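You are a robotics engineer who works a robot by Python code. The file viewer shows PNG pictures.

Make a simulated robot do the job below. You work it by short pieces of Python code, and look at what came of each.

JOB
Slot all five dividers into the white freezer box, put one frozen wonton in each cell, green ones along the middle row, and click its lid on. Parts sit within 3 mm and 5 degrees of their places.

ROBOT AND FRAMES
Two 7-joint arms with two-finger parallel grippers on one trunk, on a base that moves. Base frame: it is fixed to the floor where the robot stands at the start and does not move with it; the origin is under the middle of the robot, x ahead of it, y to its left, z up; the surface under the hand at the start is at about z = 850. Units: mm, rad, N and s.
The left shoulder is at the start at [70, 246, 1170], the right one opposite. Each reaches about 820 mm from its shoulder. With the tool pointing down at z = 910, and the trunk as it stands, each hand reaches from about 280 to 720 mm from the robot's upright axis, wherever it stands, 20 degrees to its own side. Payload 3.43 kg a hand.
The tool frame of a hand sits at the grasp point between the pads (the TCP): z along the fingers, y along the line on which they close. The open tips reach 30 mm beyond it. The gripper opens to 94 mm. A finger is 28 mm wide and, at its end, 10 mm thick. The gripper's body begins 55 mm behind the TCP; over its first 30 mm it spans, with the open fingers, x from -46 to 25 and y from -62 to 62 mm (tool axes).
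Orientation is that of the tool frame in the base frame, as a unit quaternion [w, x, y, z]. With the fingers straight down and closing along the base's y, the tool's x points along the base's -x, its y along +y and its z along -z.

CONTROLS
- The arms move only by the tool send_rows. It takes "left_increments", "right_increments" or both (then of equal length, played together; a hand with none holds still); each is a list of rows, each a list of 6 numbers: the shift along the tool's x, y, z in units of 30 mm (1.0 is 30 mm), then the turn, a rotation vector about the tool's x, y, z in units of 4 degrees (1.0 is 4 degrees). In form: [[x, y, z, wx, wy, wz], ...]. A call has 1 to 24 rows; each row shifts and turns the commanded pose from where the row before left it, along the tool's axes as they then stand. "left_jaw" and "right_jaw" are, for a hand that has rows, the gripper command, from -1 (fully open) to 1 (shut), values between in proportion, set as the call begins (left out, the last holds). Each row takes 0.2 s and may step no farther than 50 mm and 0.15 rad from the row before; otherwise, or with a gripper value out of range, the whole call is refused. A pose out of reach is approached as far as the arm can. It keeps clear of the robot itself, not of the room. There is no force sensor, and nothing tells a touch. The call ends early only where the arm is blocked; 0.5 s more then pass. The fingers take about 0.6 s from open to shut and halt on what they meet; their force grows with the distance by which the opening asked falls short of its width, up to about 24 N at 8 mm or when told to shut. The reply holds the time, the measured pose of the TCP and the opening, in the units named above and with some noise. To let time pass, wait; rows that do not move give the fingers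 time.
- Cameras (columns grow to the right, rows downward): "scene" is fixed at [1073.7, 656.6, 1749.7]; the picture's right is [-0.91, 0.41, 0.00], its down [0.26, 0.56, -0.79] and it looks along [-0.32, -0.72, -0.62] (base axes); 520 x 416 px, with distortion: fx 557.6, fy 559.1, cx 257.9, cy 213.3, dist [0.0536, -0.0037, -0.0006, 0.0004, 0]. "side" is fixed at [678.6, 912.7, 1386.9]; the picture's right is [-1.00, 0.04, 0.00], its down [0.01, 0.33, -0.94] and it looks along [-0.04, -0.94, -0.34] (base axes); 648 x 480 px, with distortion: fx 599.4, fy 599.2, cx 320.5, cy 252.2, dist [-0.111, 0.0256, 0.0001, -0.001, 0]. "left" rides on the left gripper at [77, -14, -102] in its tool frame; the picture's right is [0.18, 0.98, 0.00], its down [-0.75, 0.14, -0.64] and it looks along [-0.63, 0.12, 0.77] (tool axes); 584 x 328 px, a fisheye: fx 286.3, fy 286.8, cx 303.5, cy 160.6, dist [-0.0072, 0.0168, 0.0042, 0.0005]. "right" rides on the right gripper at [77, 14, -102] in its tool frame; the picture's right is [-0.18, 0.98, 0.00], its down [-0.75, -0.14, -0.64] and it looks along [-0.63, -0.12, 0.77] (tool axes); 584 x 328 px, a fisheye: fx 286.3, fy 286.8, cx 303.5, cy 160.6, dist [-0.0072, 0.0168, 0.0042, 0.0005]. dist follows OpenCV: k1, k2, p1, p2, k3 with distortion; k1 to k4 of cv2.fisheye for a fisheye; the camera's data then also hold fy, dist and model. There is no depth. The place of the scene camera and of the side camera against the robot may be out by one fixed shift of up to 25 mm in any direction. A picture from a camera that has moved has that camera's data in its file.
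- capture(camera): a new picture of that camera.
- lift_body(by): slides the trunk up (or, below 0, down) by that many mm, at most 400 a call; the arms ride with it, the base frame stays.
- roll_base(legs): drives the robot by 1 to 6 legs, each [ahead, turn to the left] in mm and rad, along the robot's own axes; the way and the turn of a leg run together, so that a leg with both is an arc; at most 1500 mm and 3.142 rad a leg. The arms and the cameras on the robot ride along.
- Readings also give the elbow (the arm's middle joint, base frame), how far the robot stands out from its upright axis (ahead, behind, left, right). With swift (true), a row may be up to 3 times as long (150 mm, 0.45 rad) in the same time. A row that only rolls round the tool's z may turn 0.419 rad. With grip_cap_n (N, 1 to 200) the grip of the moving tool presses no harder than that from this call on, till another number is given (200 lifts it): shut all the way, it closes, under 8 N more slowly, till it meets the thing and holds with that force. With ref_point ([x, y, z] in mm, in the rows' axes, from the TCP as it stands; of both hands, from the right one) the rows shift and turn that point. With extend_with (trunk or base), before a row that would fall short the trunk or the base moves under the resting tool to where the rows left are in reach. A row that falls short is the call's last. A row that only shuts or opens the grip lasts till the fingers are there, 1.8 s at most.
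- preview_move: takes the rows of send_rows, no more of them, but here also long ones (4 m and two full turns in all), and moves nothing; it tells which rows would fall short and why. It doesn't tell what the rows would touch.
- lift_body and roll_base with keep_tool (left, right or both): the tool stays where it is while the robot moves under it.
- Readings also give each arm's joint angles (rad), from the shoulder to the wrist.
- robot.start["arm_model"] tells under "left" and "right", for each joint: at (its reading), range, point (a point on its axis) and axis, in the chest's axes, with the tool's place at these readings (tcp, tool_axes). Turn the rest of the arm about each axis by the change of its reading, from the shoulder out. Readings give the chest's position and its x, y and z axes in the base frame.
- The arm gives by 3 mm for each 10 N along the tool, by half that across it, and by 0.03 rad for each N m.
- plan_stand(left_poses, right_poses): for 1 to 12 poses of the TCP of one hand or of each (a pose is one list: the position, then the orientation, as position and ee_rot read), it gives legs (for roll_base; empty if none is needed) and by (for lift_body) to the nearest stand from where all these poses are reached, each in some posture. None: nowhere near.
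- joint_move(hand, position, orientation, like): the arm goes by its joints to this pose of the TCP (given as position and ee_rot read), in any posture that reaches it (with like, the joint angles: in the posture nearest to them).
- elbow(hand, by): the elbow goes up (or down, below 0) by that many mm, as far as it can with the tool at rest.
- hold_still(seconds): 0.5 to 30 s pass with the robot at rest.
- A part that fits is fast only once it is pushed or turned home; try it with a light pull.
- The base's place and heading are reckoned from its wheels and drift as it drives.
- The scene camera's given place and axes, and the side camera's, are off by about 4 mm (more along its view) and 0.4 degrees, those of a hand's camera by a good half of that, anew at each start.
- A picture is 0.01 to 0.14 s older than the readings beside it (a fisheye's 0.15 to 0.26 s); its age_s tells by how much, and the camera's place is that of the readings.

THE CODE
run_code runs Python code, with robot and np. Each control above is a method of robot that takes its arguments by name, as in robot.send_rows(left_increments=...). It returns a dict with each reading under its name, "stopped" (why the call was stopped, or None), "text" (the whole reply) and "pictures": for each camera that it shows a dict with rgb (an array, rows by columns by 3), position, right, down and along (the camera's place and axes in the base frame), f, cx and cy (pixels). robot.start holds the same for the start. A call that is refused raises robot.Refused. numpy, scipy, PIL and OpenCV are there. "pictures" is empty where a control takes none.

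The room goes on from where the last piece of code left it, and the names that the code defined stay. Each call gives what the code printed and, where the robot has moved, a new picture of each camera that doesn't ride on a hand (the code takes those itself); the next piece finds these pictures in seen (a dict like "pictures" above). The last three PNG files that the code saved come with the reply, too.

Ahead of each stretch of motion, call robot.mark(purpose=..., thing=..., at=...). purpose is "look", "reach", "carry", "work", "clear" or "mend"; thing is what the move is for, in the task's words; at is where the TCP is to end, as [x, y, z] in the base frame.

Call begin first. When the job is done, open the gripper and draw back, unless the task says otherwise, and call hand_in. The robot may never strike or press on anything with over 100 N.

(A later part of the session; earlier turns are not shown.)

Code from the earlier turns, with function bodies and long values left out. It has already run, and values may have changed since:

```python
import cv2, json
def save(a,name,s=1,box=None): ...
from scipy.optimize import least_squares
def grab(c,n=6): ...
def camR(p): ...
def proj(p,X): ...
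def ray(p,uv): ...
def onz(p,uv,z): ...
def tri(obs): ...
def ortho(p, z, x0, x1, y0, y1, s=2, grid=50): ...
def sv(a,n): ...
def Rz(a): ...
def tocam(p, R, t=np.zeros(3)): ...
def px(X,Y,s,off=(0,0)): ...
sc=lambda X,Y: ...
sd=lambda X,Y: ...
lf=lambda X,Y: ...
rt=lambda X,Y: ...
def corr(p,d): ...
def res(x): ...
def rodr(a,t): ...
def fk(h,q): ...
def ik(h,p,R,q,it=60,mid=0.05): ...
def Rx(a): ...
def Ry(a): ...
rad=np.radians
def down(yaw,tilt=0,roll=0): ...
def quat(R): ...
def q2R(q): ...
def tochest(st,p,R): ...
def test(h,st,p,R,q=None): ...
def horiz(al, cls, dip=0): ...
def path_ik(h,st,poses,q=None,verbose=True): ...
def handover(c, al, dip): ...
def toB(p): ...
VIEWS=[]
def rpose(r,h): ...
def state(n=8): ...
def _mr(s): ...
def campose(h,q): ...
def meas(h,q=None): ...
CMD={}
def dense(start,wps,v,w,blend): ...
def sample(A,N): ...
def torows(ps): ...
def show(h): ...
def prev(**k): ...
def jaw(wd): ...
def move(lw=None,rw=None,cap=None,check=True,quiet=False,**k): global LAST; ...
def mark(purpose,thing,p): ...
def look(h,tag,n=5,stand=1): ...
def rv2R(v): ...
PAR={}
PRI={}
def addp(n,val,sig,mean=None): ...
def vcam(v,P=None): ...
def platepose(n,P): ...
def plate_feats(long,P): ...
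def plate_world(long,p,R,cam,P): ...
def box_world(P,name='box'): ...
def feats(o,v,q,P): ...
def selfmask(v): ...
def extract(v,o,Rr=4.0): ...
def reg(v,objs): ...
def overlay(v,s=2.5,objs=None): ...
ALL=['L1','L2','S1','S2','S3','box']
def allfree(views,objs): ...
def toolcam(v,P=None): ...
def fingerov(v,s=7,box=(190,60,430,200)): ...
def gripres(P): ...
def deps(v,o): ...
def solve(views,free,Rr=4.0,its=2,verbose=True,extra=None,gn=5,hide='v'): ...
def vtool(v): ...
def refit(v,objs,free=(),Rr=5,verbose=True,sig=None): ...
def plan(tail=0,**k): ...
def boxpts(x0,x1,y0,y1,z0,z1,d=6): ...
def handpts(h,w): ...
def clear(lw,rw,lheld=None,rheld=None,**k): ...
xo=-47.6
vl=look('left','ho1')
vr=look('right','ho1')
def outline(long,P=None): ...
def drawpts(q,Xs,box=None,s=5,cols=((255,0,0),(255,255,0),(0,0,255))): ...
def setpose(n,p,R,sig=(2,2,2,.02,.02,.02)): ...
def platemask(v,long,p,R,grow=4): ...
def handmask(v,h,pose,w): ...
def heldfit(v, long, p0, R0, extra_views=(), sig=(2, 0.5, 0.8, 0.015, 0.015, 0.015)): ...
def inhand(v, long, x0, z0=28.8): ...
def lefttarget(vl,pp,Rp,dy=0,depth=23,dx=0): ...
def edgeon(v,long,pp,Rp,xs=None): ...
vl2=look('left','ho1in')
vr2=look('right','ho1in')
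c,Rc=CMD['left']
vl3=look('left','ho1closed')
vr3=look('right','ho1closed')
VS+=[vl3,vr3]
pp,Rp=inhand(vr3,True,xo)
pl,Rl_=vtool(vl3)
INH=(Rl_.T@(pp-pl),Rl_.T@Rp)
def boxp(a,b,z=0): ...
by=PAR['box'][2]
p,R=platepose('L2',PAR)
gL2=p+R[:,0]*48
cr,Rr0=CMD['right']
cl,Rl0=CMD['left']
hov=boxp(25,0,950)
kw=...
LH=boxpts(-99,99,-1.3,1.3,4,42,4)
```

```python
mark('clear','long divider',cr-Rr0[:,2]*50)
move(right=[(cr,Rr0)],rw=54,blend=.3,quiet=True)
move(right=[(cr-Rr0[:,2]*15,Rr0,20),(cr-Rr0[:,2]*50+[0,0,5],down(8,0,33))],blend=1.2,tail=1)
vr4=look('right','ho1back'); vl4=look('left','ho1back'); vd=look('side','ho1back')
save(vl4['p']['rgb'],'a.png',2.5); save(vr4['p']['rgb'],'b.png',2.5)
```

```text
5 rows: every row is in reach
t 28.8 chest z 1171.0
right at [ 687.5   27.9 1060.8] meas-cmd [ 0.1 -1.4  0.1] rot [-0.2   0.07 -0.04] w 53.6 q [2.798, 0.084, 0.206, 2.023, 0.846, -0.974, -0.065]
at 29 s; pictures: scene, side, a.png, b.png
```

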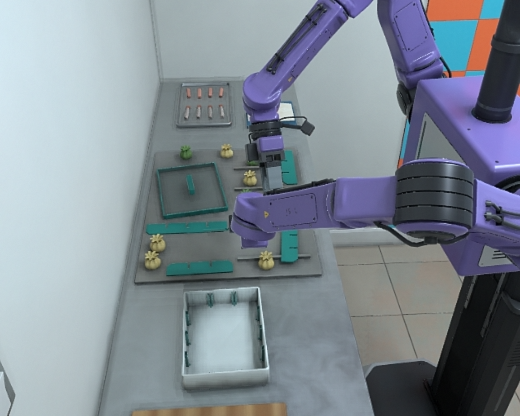

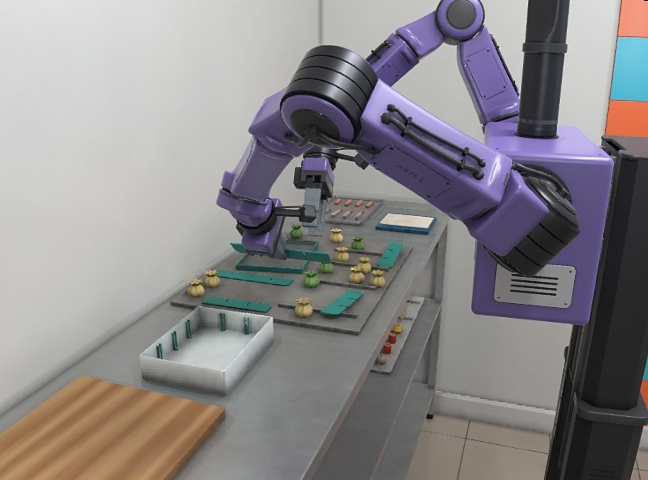

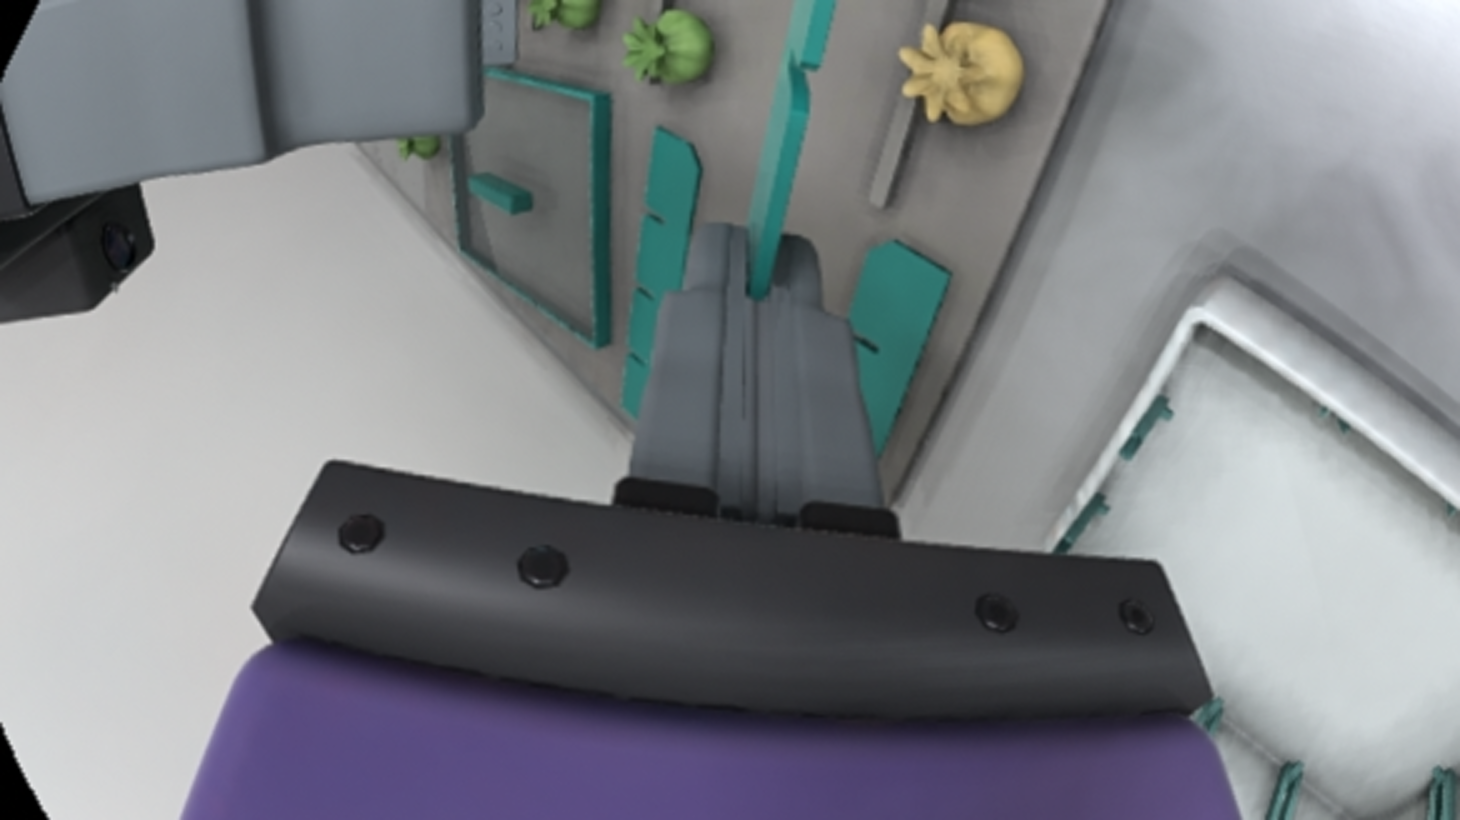

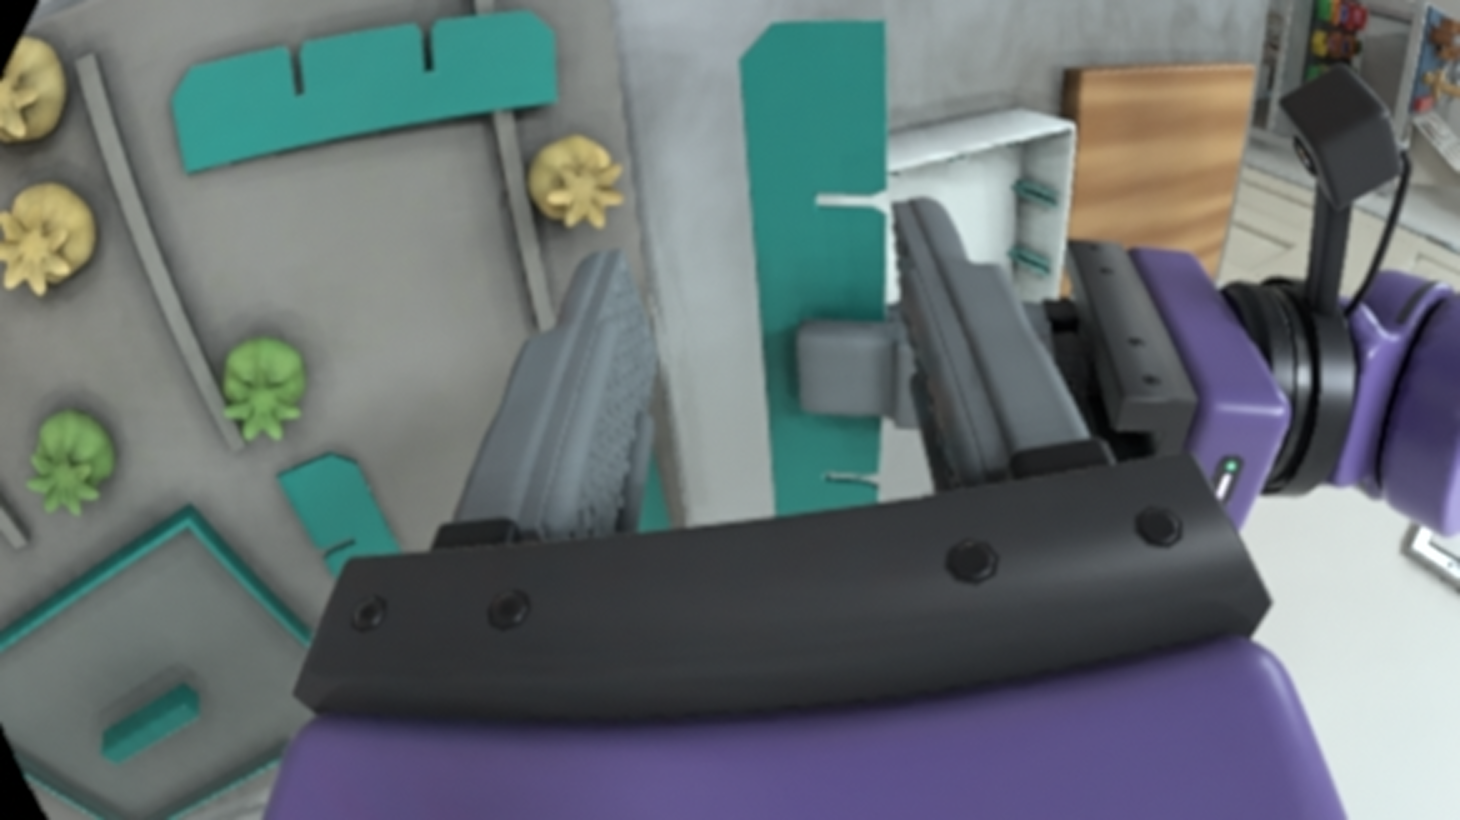

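```python
hov=boxp(25,-1.2,948)
kw=dict(right=[([765,-50,1030],down(92)),([gL2[0]+1,gL2[1]+.7,955],down(179.1))],
        left=[([765,170,1020],down(-20,0,-28)),([810,240,990],down(-65,0,-4)),(hov+[0,0,10],down(by-90)),(hov,down(by-90),5)],w=0.149,blend=1.0,tail=3)
clear(3,54,lheld=LH,**kw)
mark('carry','long divider',hov)
move(**kw)
vl=look('left','hov1'); vr=look('right','L2hover'); vs=look('scene','hov1'); vd=look('side','hov1')
save(vl['p']['rgb'],'a.png',2.5); save(vr['p']['rgb'],'b.png',2.5)
```

```text
gap [32, 37, 49, 68, 83, 97, 111, 123, 129, 137, 145, 154, 161, 164, 165, 166, 168, 172, 179, 186, 192, 199, 202, 202, 202, 202]
Lz [987, 986, 984, 983, 982, 982, 979, 973, 968, 963, 959, 956, 953, 950, 947, 941, 933, 926, 919, 914, 910, 907, 906, 906, 906, 906]
Rz [1015, 1014, 1011, 1009, 1007, 1006, 1004, 1003, 1002, 1001, 1001, 1000, 994, 986, 979, 972, 965, 957, 950, 943, 936, 928, 925, 925, 925, 925]
umax [836, 837, 843, 848, 852, 856, 867, 876, 883, 888, 891, 893, 893, 892, 891, 892, 891, 898, 913, 926, 937, 946, 949, 949, 949, 949]
25 rows: every row is in reach
t 34.7 chest z 1171.3
left at [826.4 256.5 947.5] meas-cmd [ 0.9 -0.4 -0.5] rot [-0.07 -0.12 -0.01] w 2.6 q [2.061, 0.225, 0.653, 1.304, -0.45, -1.239, -0.642]
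right at [838.3 -96.4 955.8] meas-cmd [-0.7 -1.6  0.8] rot [ 0.06  0.09 -0.04] w 53.6 q [2.201, 0.333, 0.45, 1.421, -0.365, -1.155, -2.306]
at 35 s; pictures: scene, side, a.png, b.png
```

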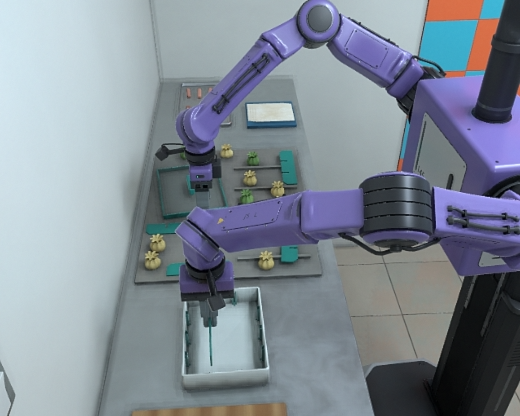

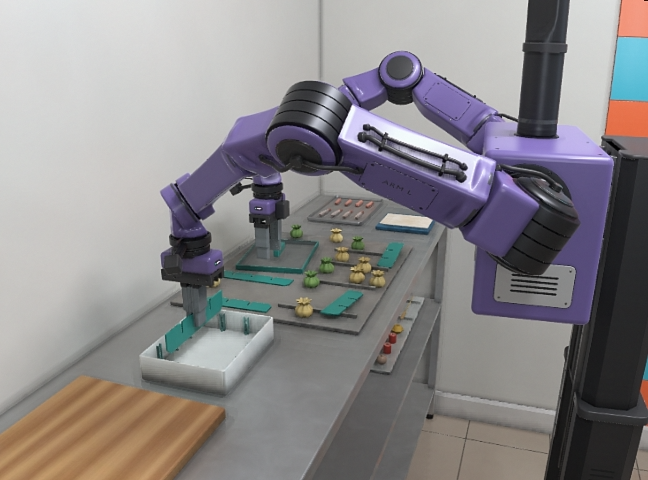

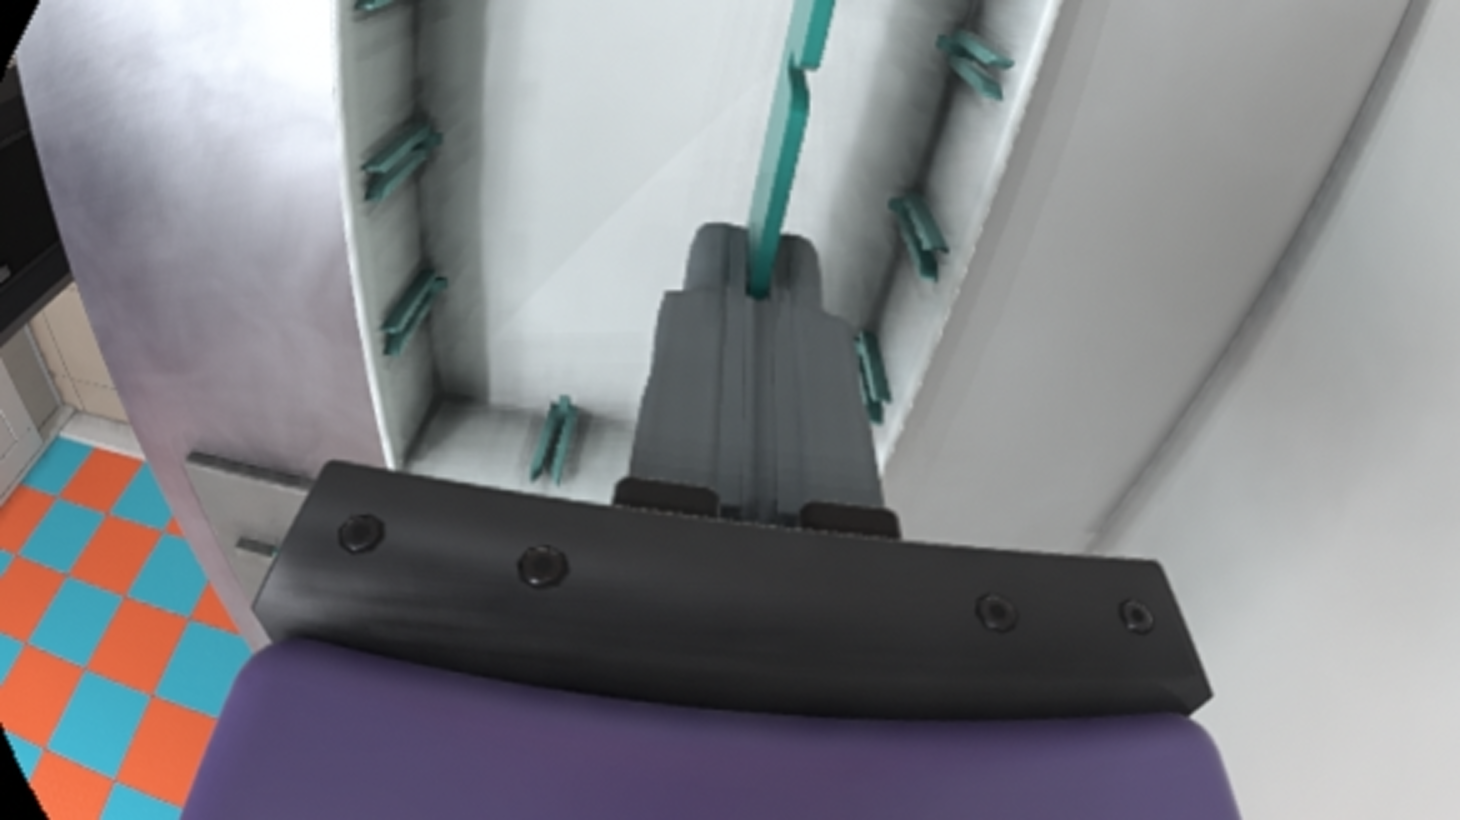

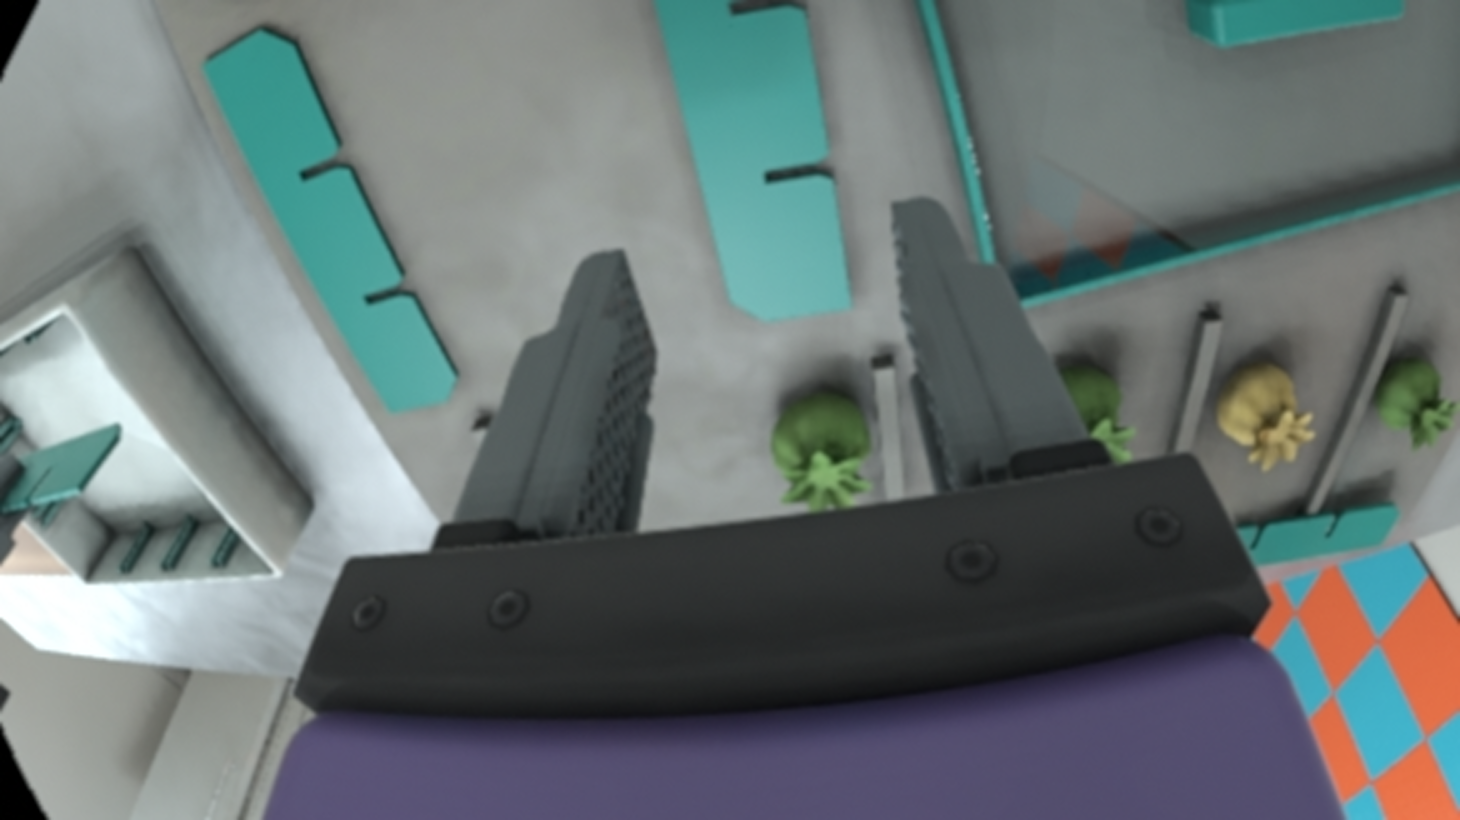

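```python
reg(vl,['box']); reg(vr,['L2','S1','S3','box'])
FLL=np.array([[-1.,0,0],[0,0,-1],[0,-1,0]])
pl,Rl_=vl['tool']; pp=pl+Rl_@[1.2,0,23.4]; Rp=Rl_@FLL
vl['mask']=platemask(vl,True,pp,Rp); vr['mask']=platemask(vr,True,pp,Rp)|handmask(vr,'left',vl['tool'],3)
VS+=[vl,vr]
solve(VS,allfree(VS,ALL+['L1b','L1c'])+['grip'],Rr=3,its=2,extra=[gripres],gn=4)
for v_ in (vl,vr): print(PAR['v%d'%v_['id']])
def guides_pts(G=None):
    out=[]
    for (a,b,nx,ny) in GL:
        for s in (-1,1):
            for z,o in ((853,1.6),(883,1.6),(891,4.0)):
                for d in (0,5): out.append(boxp(a+nx*d-ny*s*o,b+ny*d+nx*s*o,z))
    return np.array(out)
GL=[(sx*75.3,y,-sx,0) for sx in (-1,1) for y in (-50,0,50)]+[(x,sy*100.3,0,-sy) for sy in (-1,1) for x in (-25,25)]
X=[guides_pts(),box_world(PAR)[0]]
sv(drawpts(vcam(vl),X,(120,0,260,205),6),'a.png'); sv(drawpts(vcam(vl),X,(330,0,440,190),6),'b.png')
```

```text
dims [198.5  148.53  37.79   2.35   9.44] +- [0.2  0.21 0.06 0.09 0.15]
zt [860.1] +- [0.26]
boxd [153.39 203.4 ] +- [0.23 0.29]
he_left [-0.39  2.02  0.88 -0.18 -0.06 -0.18] +- [0.3  0.18 0.37 0.05 0.07 0.07]
he_right [-2.08 -1.54  1.54  0.   -0.13  0.23] +- [0.28 0.16 0.36 0.04 0.05 0.06]
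fx_scene [-0.74 -0.84  0.82  0.06 -0.28  0.27] +- [3.02 2.86 3.05 0.08 0.09 0.06]
fx_side [ 0.49  0.27 -1.23 -0.15 -0.07  0.67] +- [3.03 2.86 3.05 0.06 0.07 0.09]
shift [-3.55 -7.97 -5.69] +- [3.19 3.02 3.23]
st0 [-1.76  4.02  0.54] +- [0.71 0.71 0.07]
L1 [796.53 -31.9  184.72   0.    -0.  ] +- [0.26 0.27 0.09 0.02 0.02]
L2 [886.12 -96.18 179.1   -0.     0.  ] +- [0.29 0.29 0.09 0.02 0.02]
S1 [852.39  48.78   0.64  -0.     0.  ] +- [0.25 0.27 0.09 0.02 0.02]
S2 [639.69 -19.56 -96.84   5.03   3.68] +- [0.29 0.32 0.1  0.28 0.2 ]
S3 [ 607.77 -335.43   89.23    7.58    5.5 ] +- [0.51 0.55 0.17 0.32 0.17]
box [800.72 257.94   1.   897.8 ] +- [0.3  0.36 0.08 0.3 ]
L1b [770.89 -15.87 184.48   0.     0.  ] +- [0.3  0.36 0.23 0.02 0.02]
L1c [770.79 -14.93 183.12   0.     0.  ] +- [0.27 0.29 0.12 0.02 0.02]
grip [ 24.84 -64.04  21.44  39.11   0.96  13.59  30.19] +- [0.52 0.48 0.22 0.4  0.15 0.18 0.51]
(0, 'scene', 'start') L1:66/0.10 L2:66/0.10 S1:52/0.10 S2:52/0.10 S3:52/0.10 box:76/0.11
(1, 'side', 'start') L1:61/0.10 L2:46/0.10 S1:45/0.10 S2:44/0.10 S3:44/0.09 box:73/0.11
(2, 'left', 'start') L1:66/0.10 L2:65/0.10 S1:26/0.10 S2:29/0.09 box:26/0.07
(3, 'right', 'start') L1:28/0.11 L2:22/0.11 S2:6/0.09 S3:52/0.09 box:10/0.10
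(4, 'left', 'arrive') L1:21/0.00 L2:45/0.09 S1:31/0.09 box:46/0.10
(5, 'right', 'arrive') L1:46/0.10 L2:11/0.10 S1:46/0.09 box:21/0.43
(6, 'right', 'L1hover') L1:53/0.10 L2:16/0.01 S1:27/0.02 S3:39/0.11 box:57/0.11
(7, 'left', 'wait1') L1:56/0.00 L2:52/0.10 S1:52/0.09 box:48/0.18
(8, 'right', 'L1down') L1b:24/0.10 L2:19/0.01 S1:23/0.11
(11, 'right', 'L1down2') L2:27/0.10 S1:23/0.09
(12, 'right', 'L1grip') L2:31/0.07 S1:33/0.09
(13, 'right', 'L1up') L1c:41/0.11 L2:24/0.09 S1:22/0.10
(14, 'right', 'L1down3') L1c:37/0.11 L2:24/0.10 S1:23/0.09
(15, 'right', 'L1grip2') L2:30/0.09 S1:25/0.10
(17, 'left', 'ho1') box:23/0.16 S1:5/0.00
(18, 'right', 'ho1') S2:42/0.11 box:25/0.09 L2:13/0.08
(20, 'left', 'ho1in') box:20/0.25 S1:6/0.10
(21, 'right', 'ho1in') S2:42/0.10 box:24/0.10 L2:11/0.10
(22, 'left', 'ho1closed') box:20/0.36 S1:14/0.12
(23, 'right', 'ho1closed') S2:42/0.11 box:25/0.10 L2:11/0.09
(27, 'left', 'hov1') box:20/0.11
(28, 'right', 'L2hover') L2:31/0.10 S1:51/0.11 S3:30/0.10 box:47/0.23
[-0.26 -0.   -0.42  0.01  0.    0.02]
[-0.39  0.63 -0.56 -0.01 -0.    0.01]
at 35 s; pictures: a.png, b.png
```

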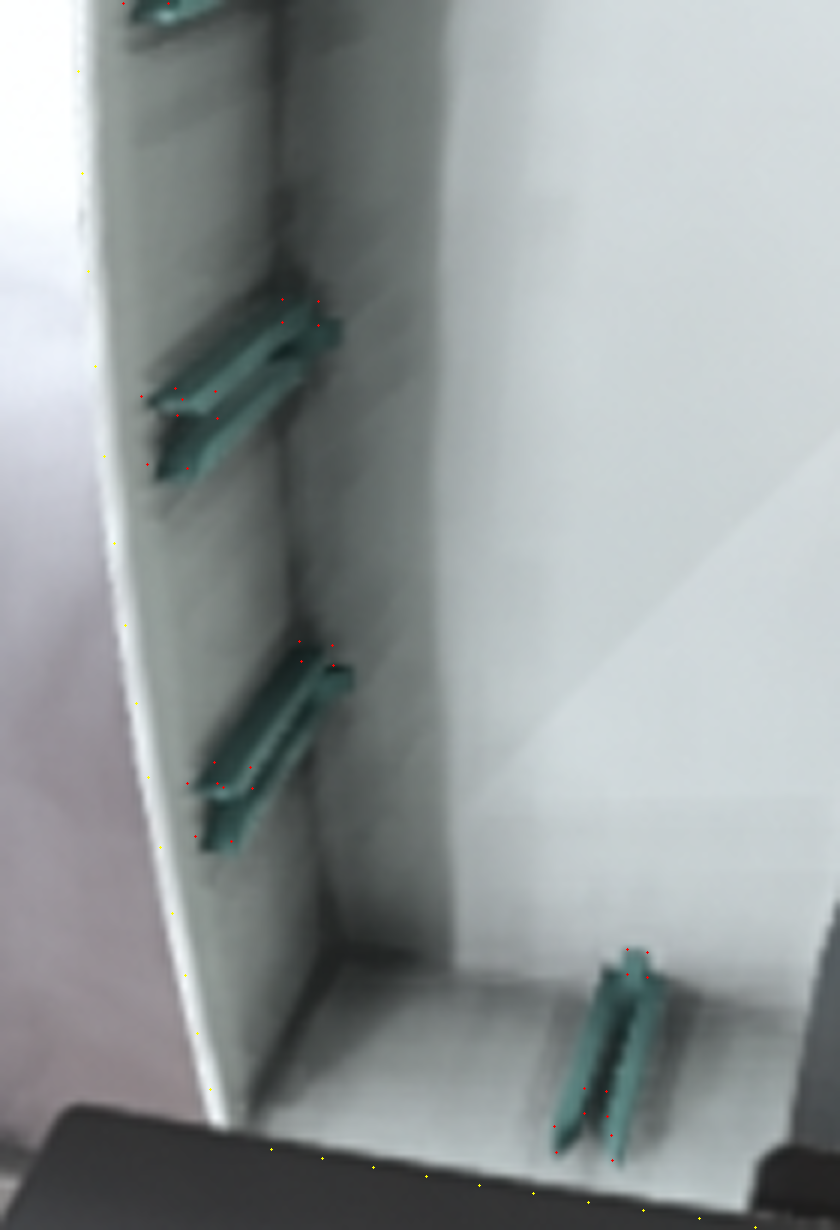

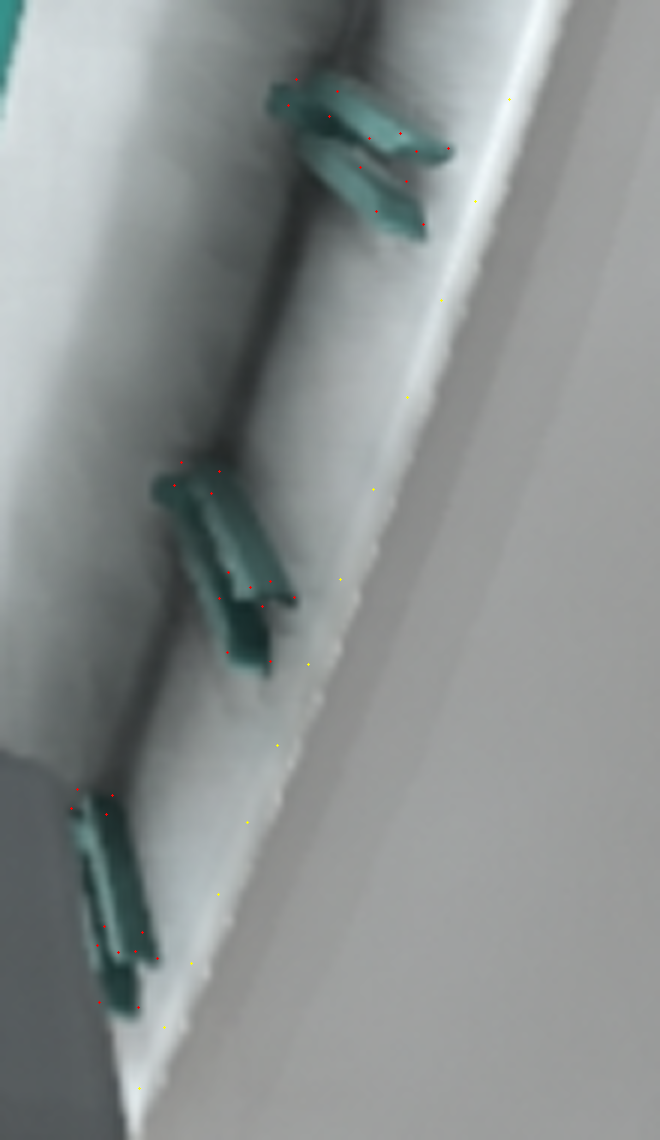

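```python
TIP=[((-1,0,1),px(146,403,6,(120,0))),((-1,0,-1),px(155,481,6,(120,0))),((-1,-50,1),px(195,790,6,(120,0))),((-1,-50,-1),px(202,850,6,(120,0))),
     ((1,50,1),px(454,154,6,(330,0))),((1,50,-1),px(427,240,6,(330,0))),((1,0,1),px(298,603,6,(330,0))),((1,0,-1),px(269,676,6,(330,0))),((1,-50,1),px(159,963,6,(330,0))),((1,-50,-1),px(138,1016,6,(330,0)))]
q=vcam(vl)
def f(x):
    R=Rz(rad(x[2])); r=[]
    for (sx,y,s),u in TIP: r+=list(proj(q,R@[sx*x[5],y+s*x[4],0]+[x[0],x[1],x[3]])[0]-u)
    for s,u in ((-1,px(556,1156,6,(120,0))),(1,px(620,1166,6,(120,0)))): r+=list(proj(q,R@[-25+s*x[4],-(x[5]+25),0]+[x[0],x[1],x[3]])[0]-u)
    return np.array(r)
s=least_squares(f,[800.7,257.9,1,891,4,75.3]); print(s.x,f(s.x))
pl,Rl_=vtool(vl); print('tool',pl)
pp=pl+Rl_@[1.2,0,23.4]; Rp=Rl_@FLL; O=[x@Rp.T+pp for x in outline(True)]
sv(drawpts(vcam(vl),O,(280,0,350,125),9),'a.png'); sv(drawpts(vcam(vr),O,(0,150,70,220),12),'b.png')
reg(vd,[]); reg(vs,[]); sv(np.hstack([drawpts(vcam(vd),O,(150,280,240,360),9),drawpts(vcam(vs),O,(190,300,235,380),9)]),'c.png')
```

```text
[801.48 257.1    1.02 891.62   4.52  74.94] [ 0.33 -0.11 -0.04 -0.3  -0.29 -0.15  0.13 -0.18 -0.2  -0.06 -0.47 -0.   -0.12 -0.03  0.29 -0.15  0.23  0.16  0.09  0.53  0.1   0.28  0.06  0.24]
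tool [826.15 256.53 947.1 ]
at 35 s; pictures: a.png, b.png, c.png
```

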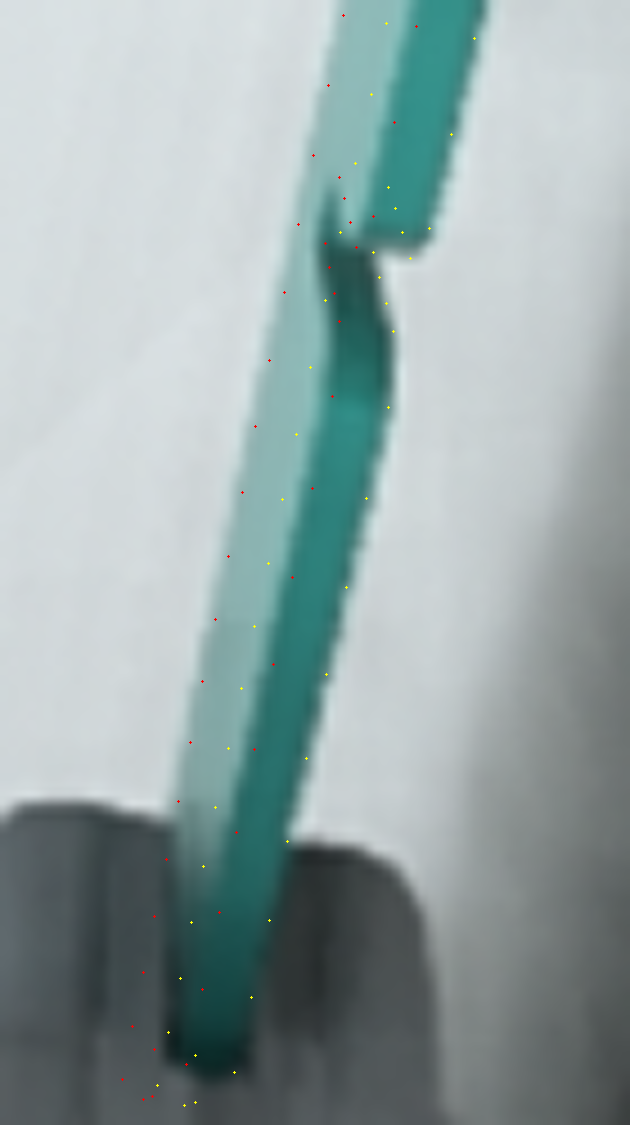

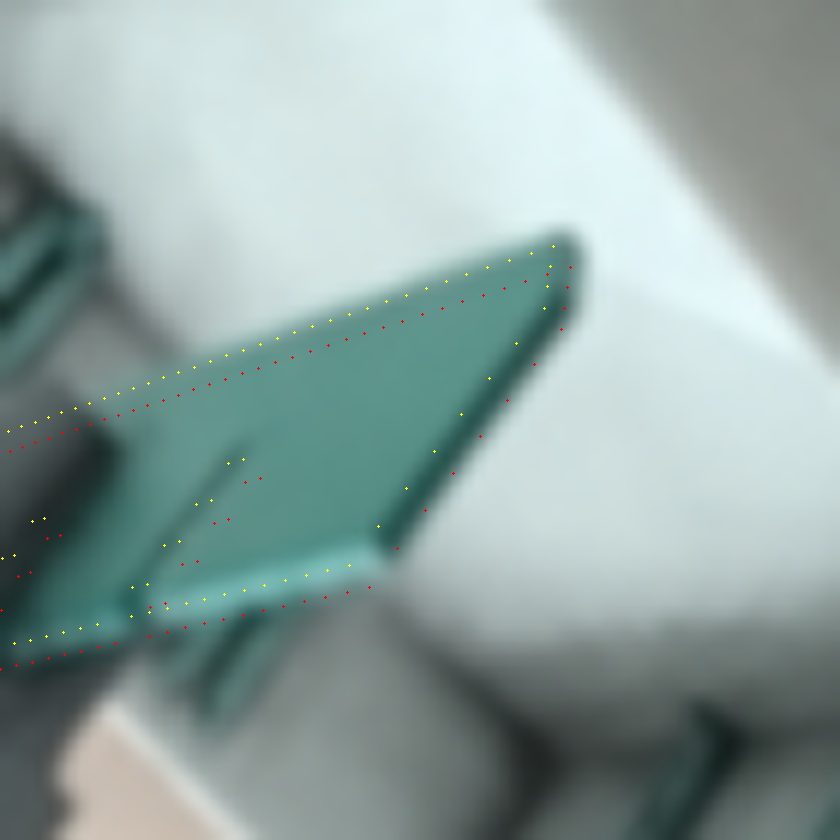

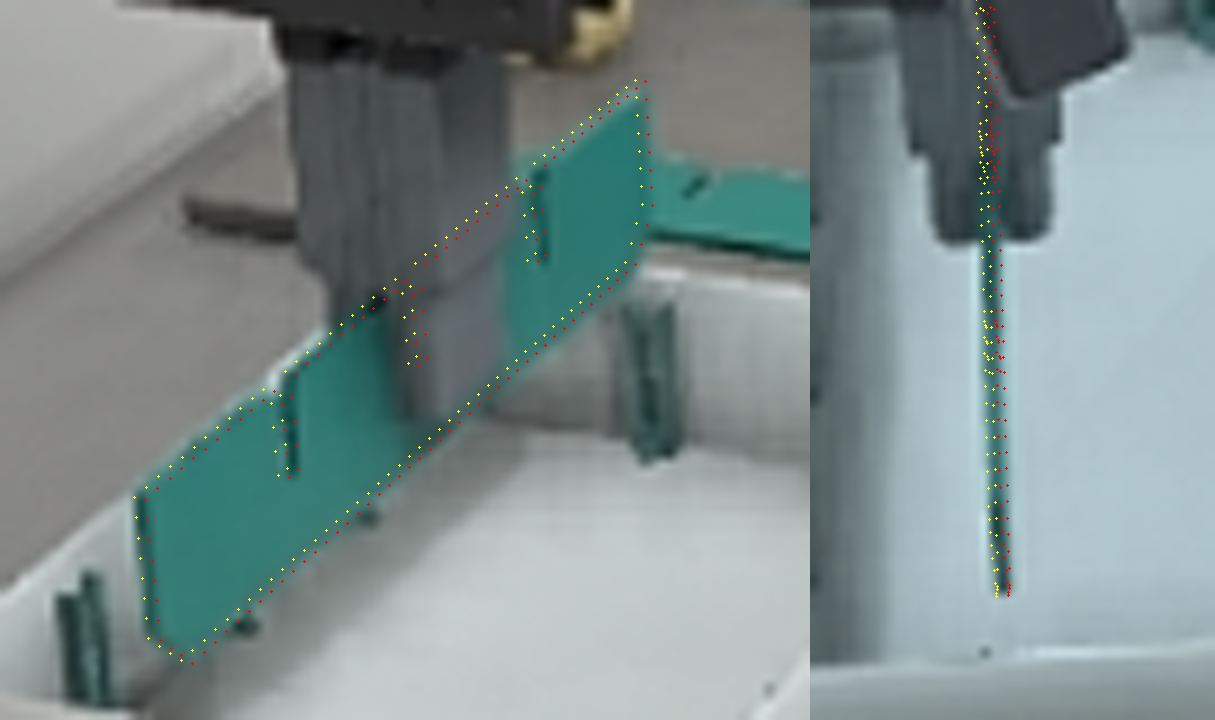

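```python
c,Rc=CMD['left']; tgt=np.array([c[0]+0.35,c[1]+0.6,897.]); Ri=down(by-90,0.5)
mark('carry','long divider',tgt)
move(left=[(np.r_[tgt[:2],942],Ri,6),(tgt,Ri,9)],blend=1.0,tail=2)
vl=look('left','in1'); vr=look('right','in1'); vd=look('side','in1'); vs=look('scene','in1')
refit(vl,['box'],sig=[1.5,1.5,1.5,.1,.1,.15])
save(vl['p']['rgb'],'a.png',2.5); save(vd['p']['rgb'],'b.png',7,(130,270,290,400))
```

```text
9 rows: every row is in reach
t 36.5 chest z 1169.6
left at [826.2 257.  900.8] meas-cmd [ 0.4 -0.5  3.8] rot [-0.16 -0.3   0.02] w 2.6 q [1.969, 0.204, 0.628, 1.269, -0.497, -1.14, -0.681]
v31 [-1.04 -0.02 -1.33  0.05  0.   -0.02] +- [0.14 1.5  0.14 0.09 0.1  0.11]
(31, 'left', 'in1') box:22/0.19
true-cmd [-0.68 -0.57  2.42] [-0.11 -0.29  0.  ]
at 37 s; pictures: scene, side, a.png, b.png
```

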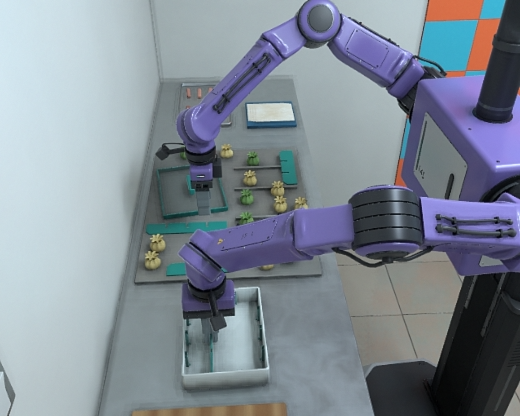

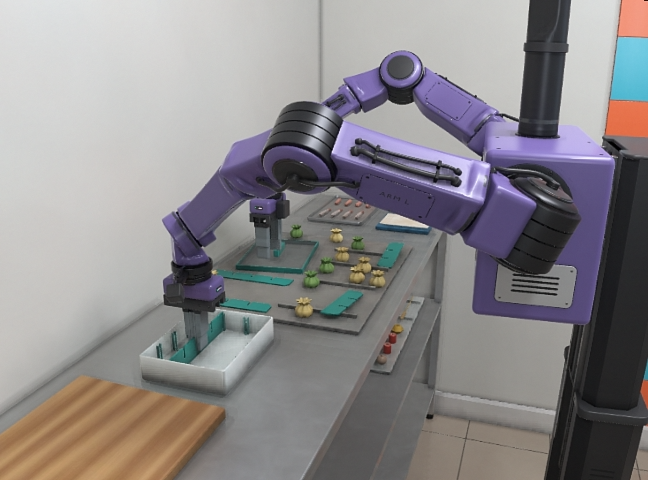

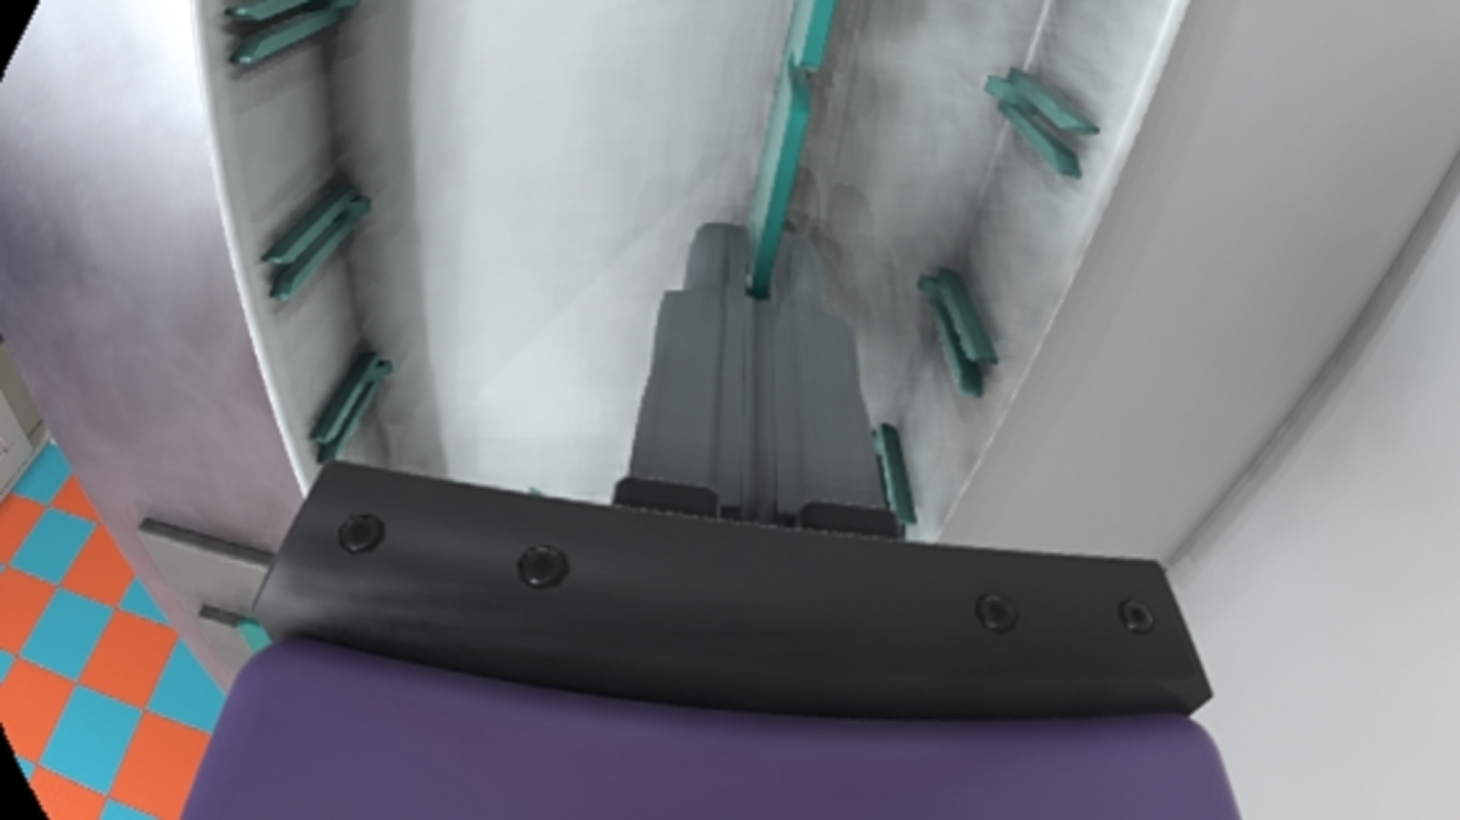

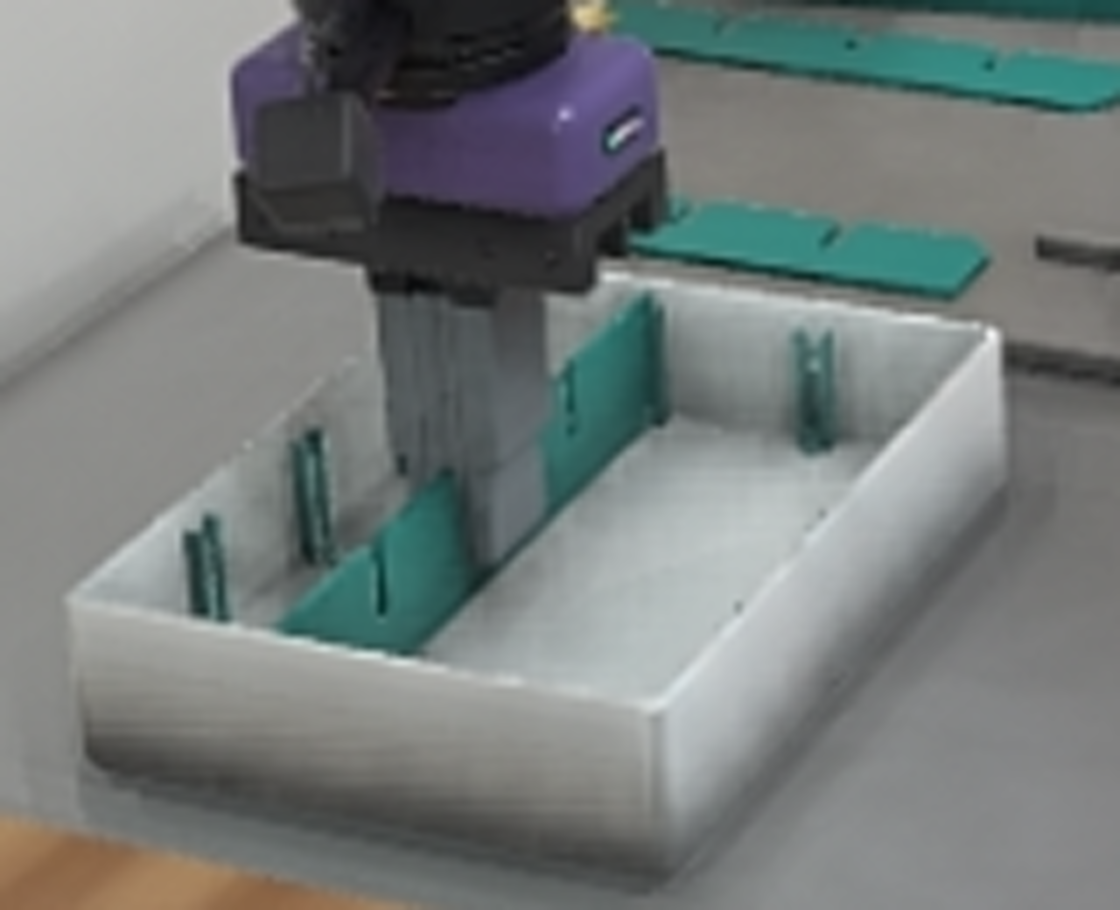

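```python
c,Rc=CMD['left']; tgt=np.r_[c[:2],891.]
mark('work','long divider',tgt)
move(left=[(tgt,Rc,3)],blend=.5,tail=2)
vl=look('left','press1'); vd=look('side','press1')
refit(vl,['box'],sig=[1.5,1.5,1.5,.1,.1,.15])
save(vl['p']['rgb'],'a.png',2.5); save(vd['p']['rgb'],'b.png',7,(130,270,290,400))
```

```text
5 rows: every row is in reach
t 37.6 chest z 1170.6
left at [826.  257.4 900.3] meas-cmd [ 0.1 -0.2  9.3] rot [-0.19 -0.63 -0.  ] w 2.6 q [1.967, 0.204, 0.627, 1.269, -0.501, -1.133, -0.682]
v35 [-1.04 -0.02 -0.96  0.04  0.   -0.03] +- [0.14 1.5  0.14 0.09 0.1  0.11]
(35, 'left', 'press1') box:22/0.13
true-cmd [-0.9  -0.17  8.33] [-0.15 -0.62 -0.03]
at 38 s; pictures: scene, side, a.png, b.png
```

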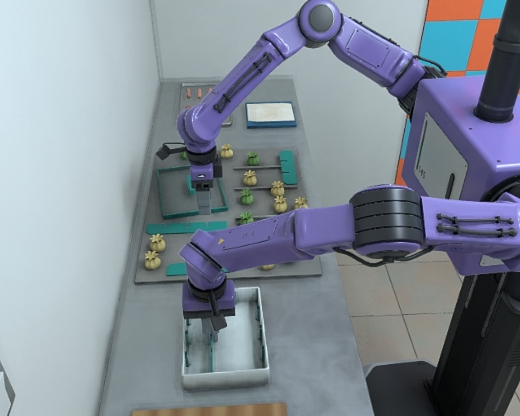

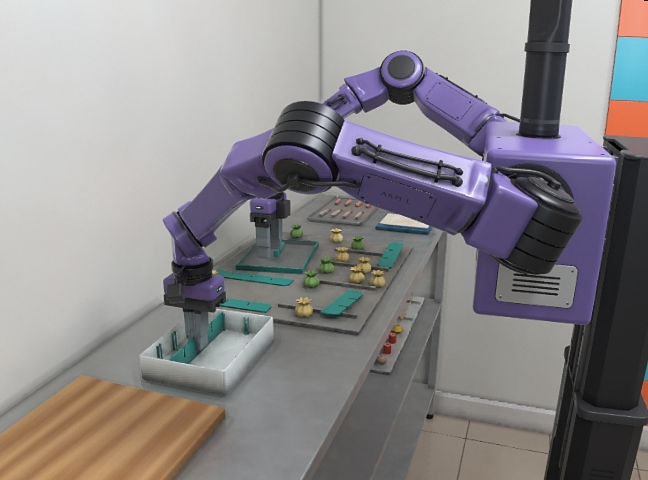

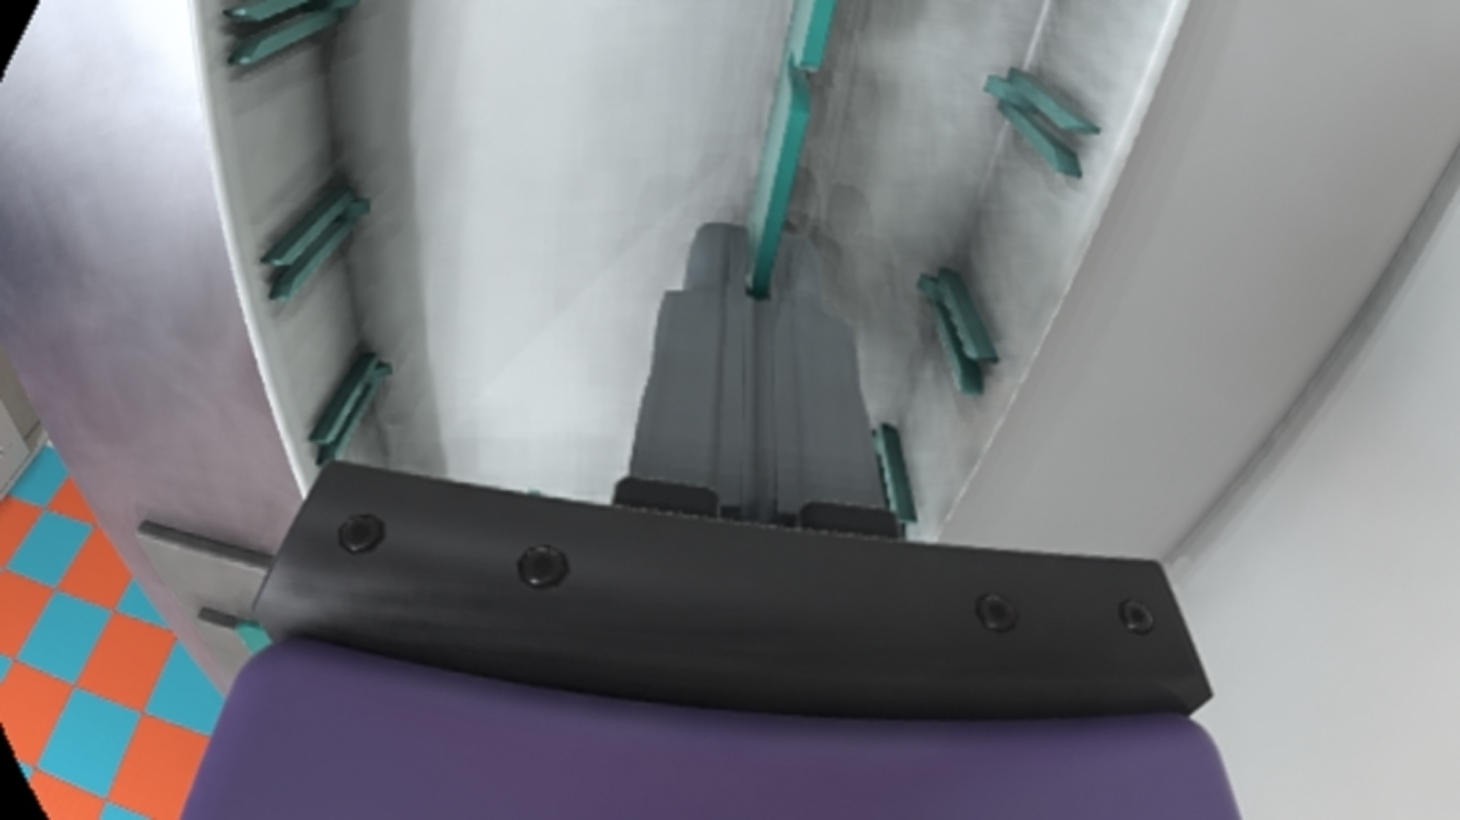

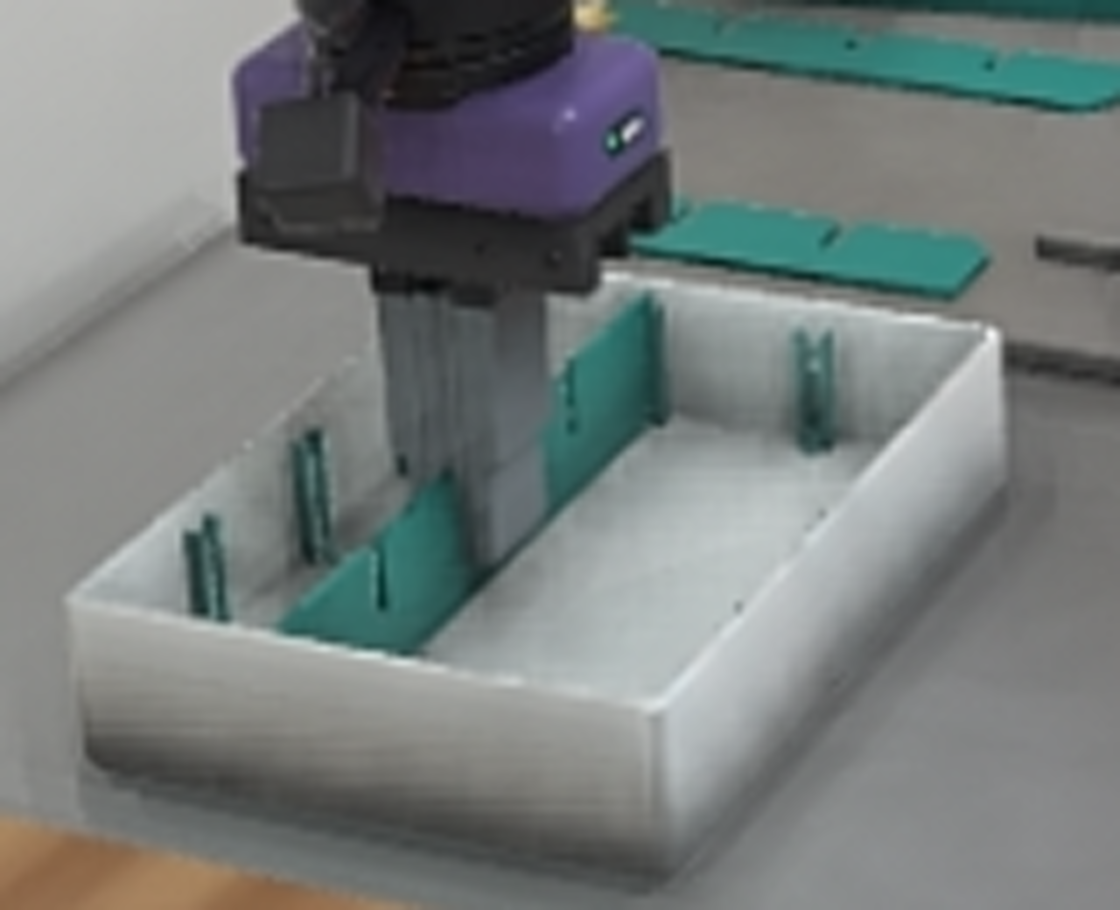

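```python
def wallortho(q,a=None,b=None,lo=-100,hi=100,z0=840,z1=905,s=7,B=None):
    B=[801.5,257.1,1.02] if B is None else B
    ts=np.arange(lo,hi,1/s); zs=np.arange(z1,z0,-1/s); T,Z=np.meshgrid(ts,zs)
    L=np.c_[np.full(T.size,a),T.ravel(),Z.ravel()] if a is not None else np.c_[T.ravel(),np.full(T.size,b),Z.ravel()]
    X=L@Rz(rad(B[2])).T+[B[0],B[1],0]; uv=proj(q,X).astype(np.float32)
    im=cv2.remap(q['rgb'],uv[:,0].reshape(T.shape),uv[:,1].reshape(T.shape),cv2.INTER_CUBIC)
    for z in range(z0+5,z1,5):
        y=int((z1-z)*s)
        for x in range(0,im.shape[1],10*s): cv2.line(im,(x,y),(x+3,y),(255,0,0),1)
        cv2.putText(im,str(z),(2,y+4),0,.4,(255,255,0),1)
    for t in range(int(lo)+25,int(hi),25): cv2.putText(im,str(t),(int((t-lo)*s)-8,10),0,.4,(255,0,0),1)
    return im
vh=VIEWS[27]
sv(np.vstack([wallortho(vcam(vh),a=-75),wallortho(vcam(vh),a=75)]),'a.png')
sv(np.vstack([wallortho(vcam(VIEWS[7]),a=75),wallortho(vcam(VIEWS[6]),a=-75)]),'b.png')
reg(vd,[]); sv(np.vstack([wallortho(vcam(vd),a=25),wallortho(vcam(VIEWS[17]),b=100),wallortho(vcam(VIEWS[1]),b=-100)]),'c.png')
```

```text
at 38 s; pictures: a.png, b.png, c.png
```

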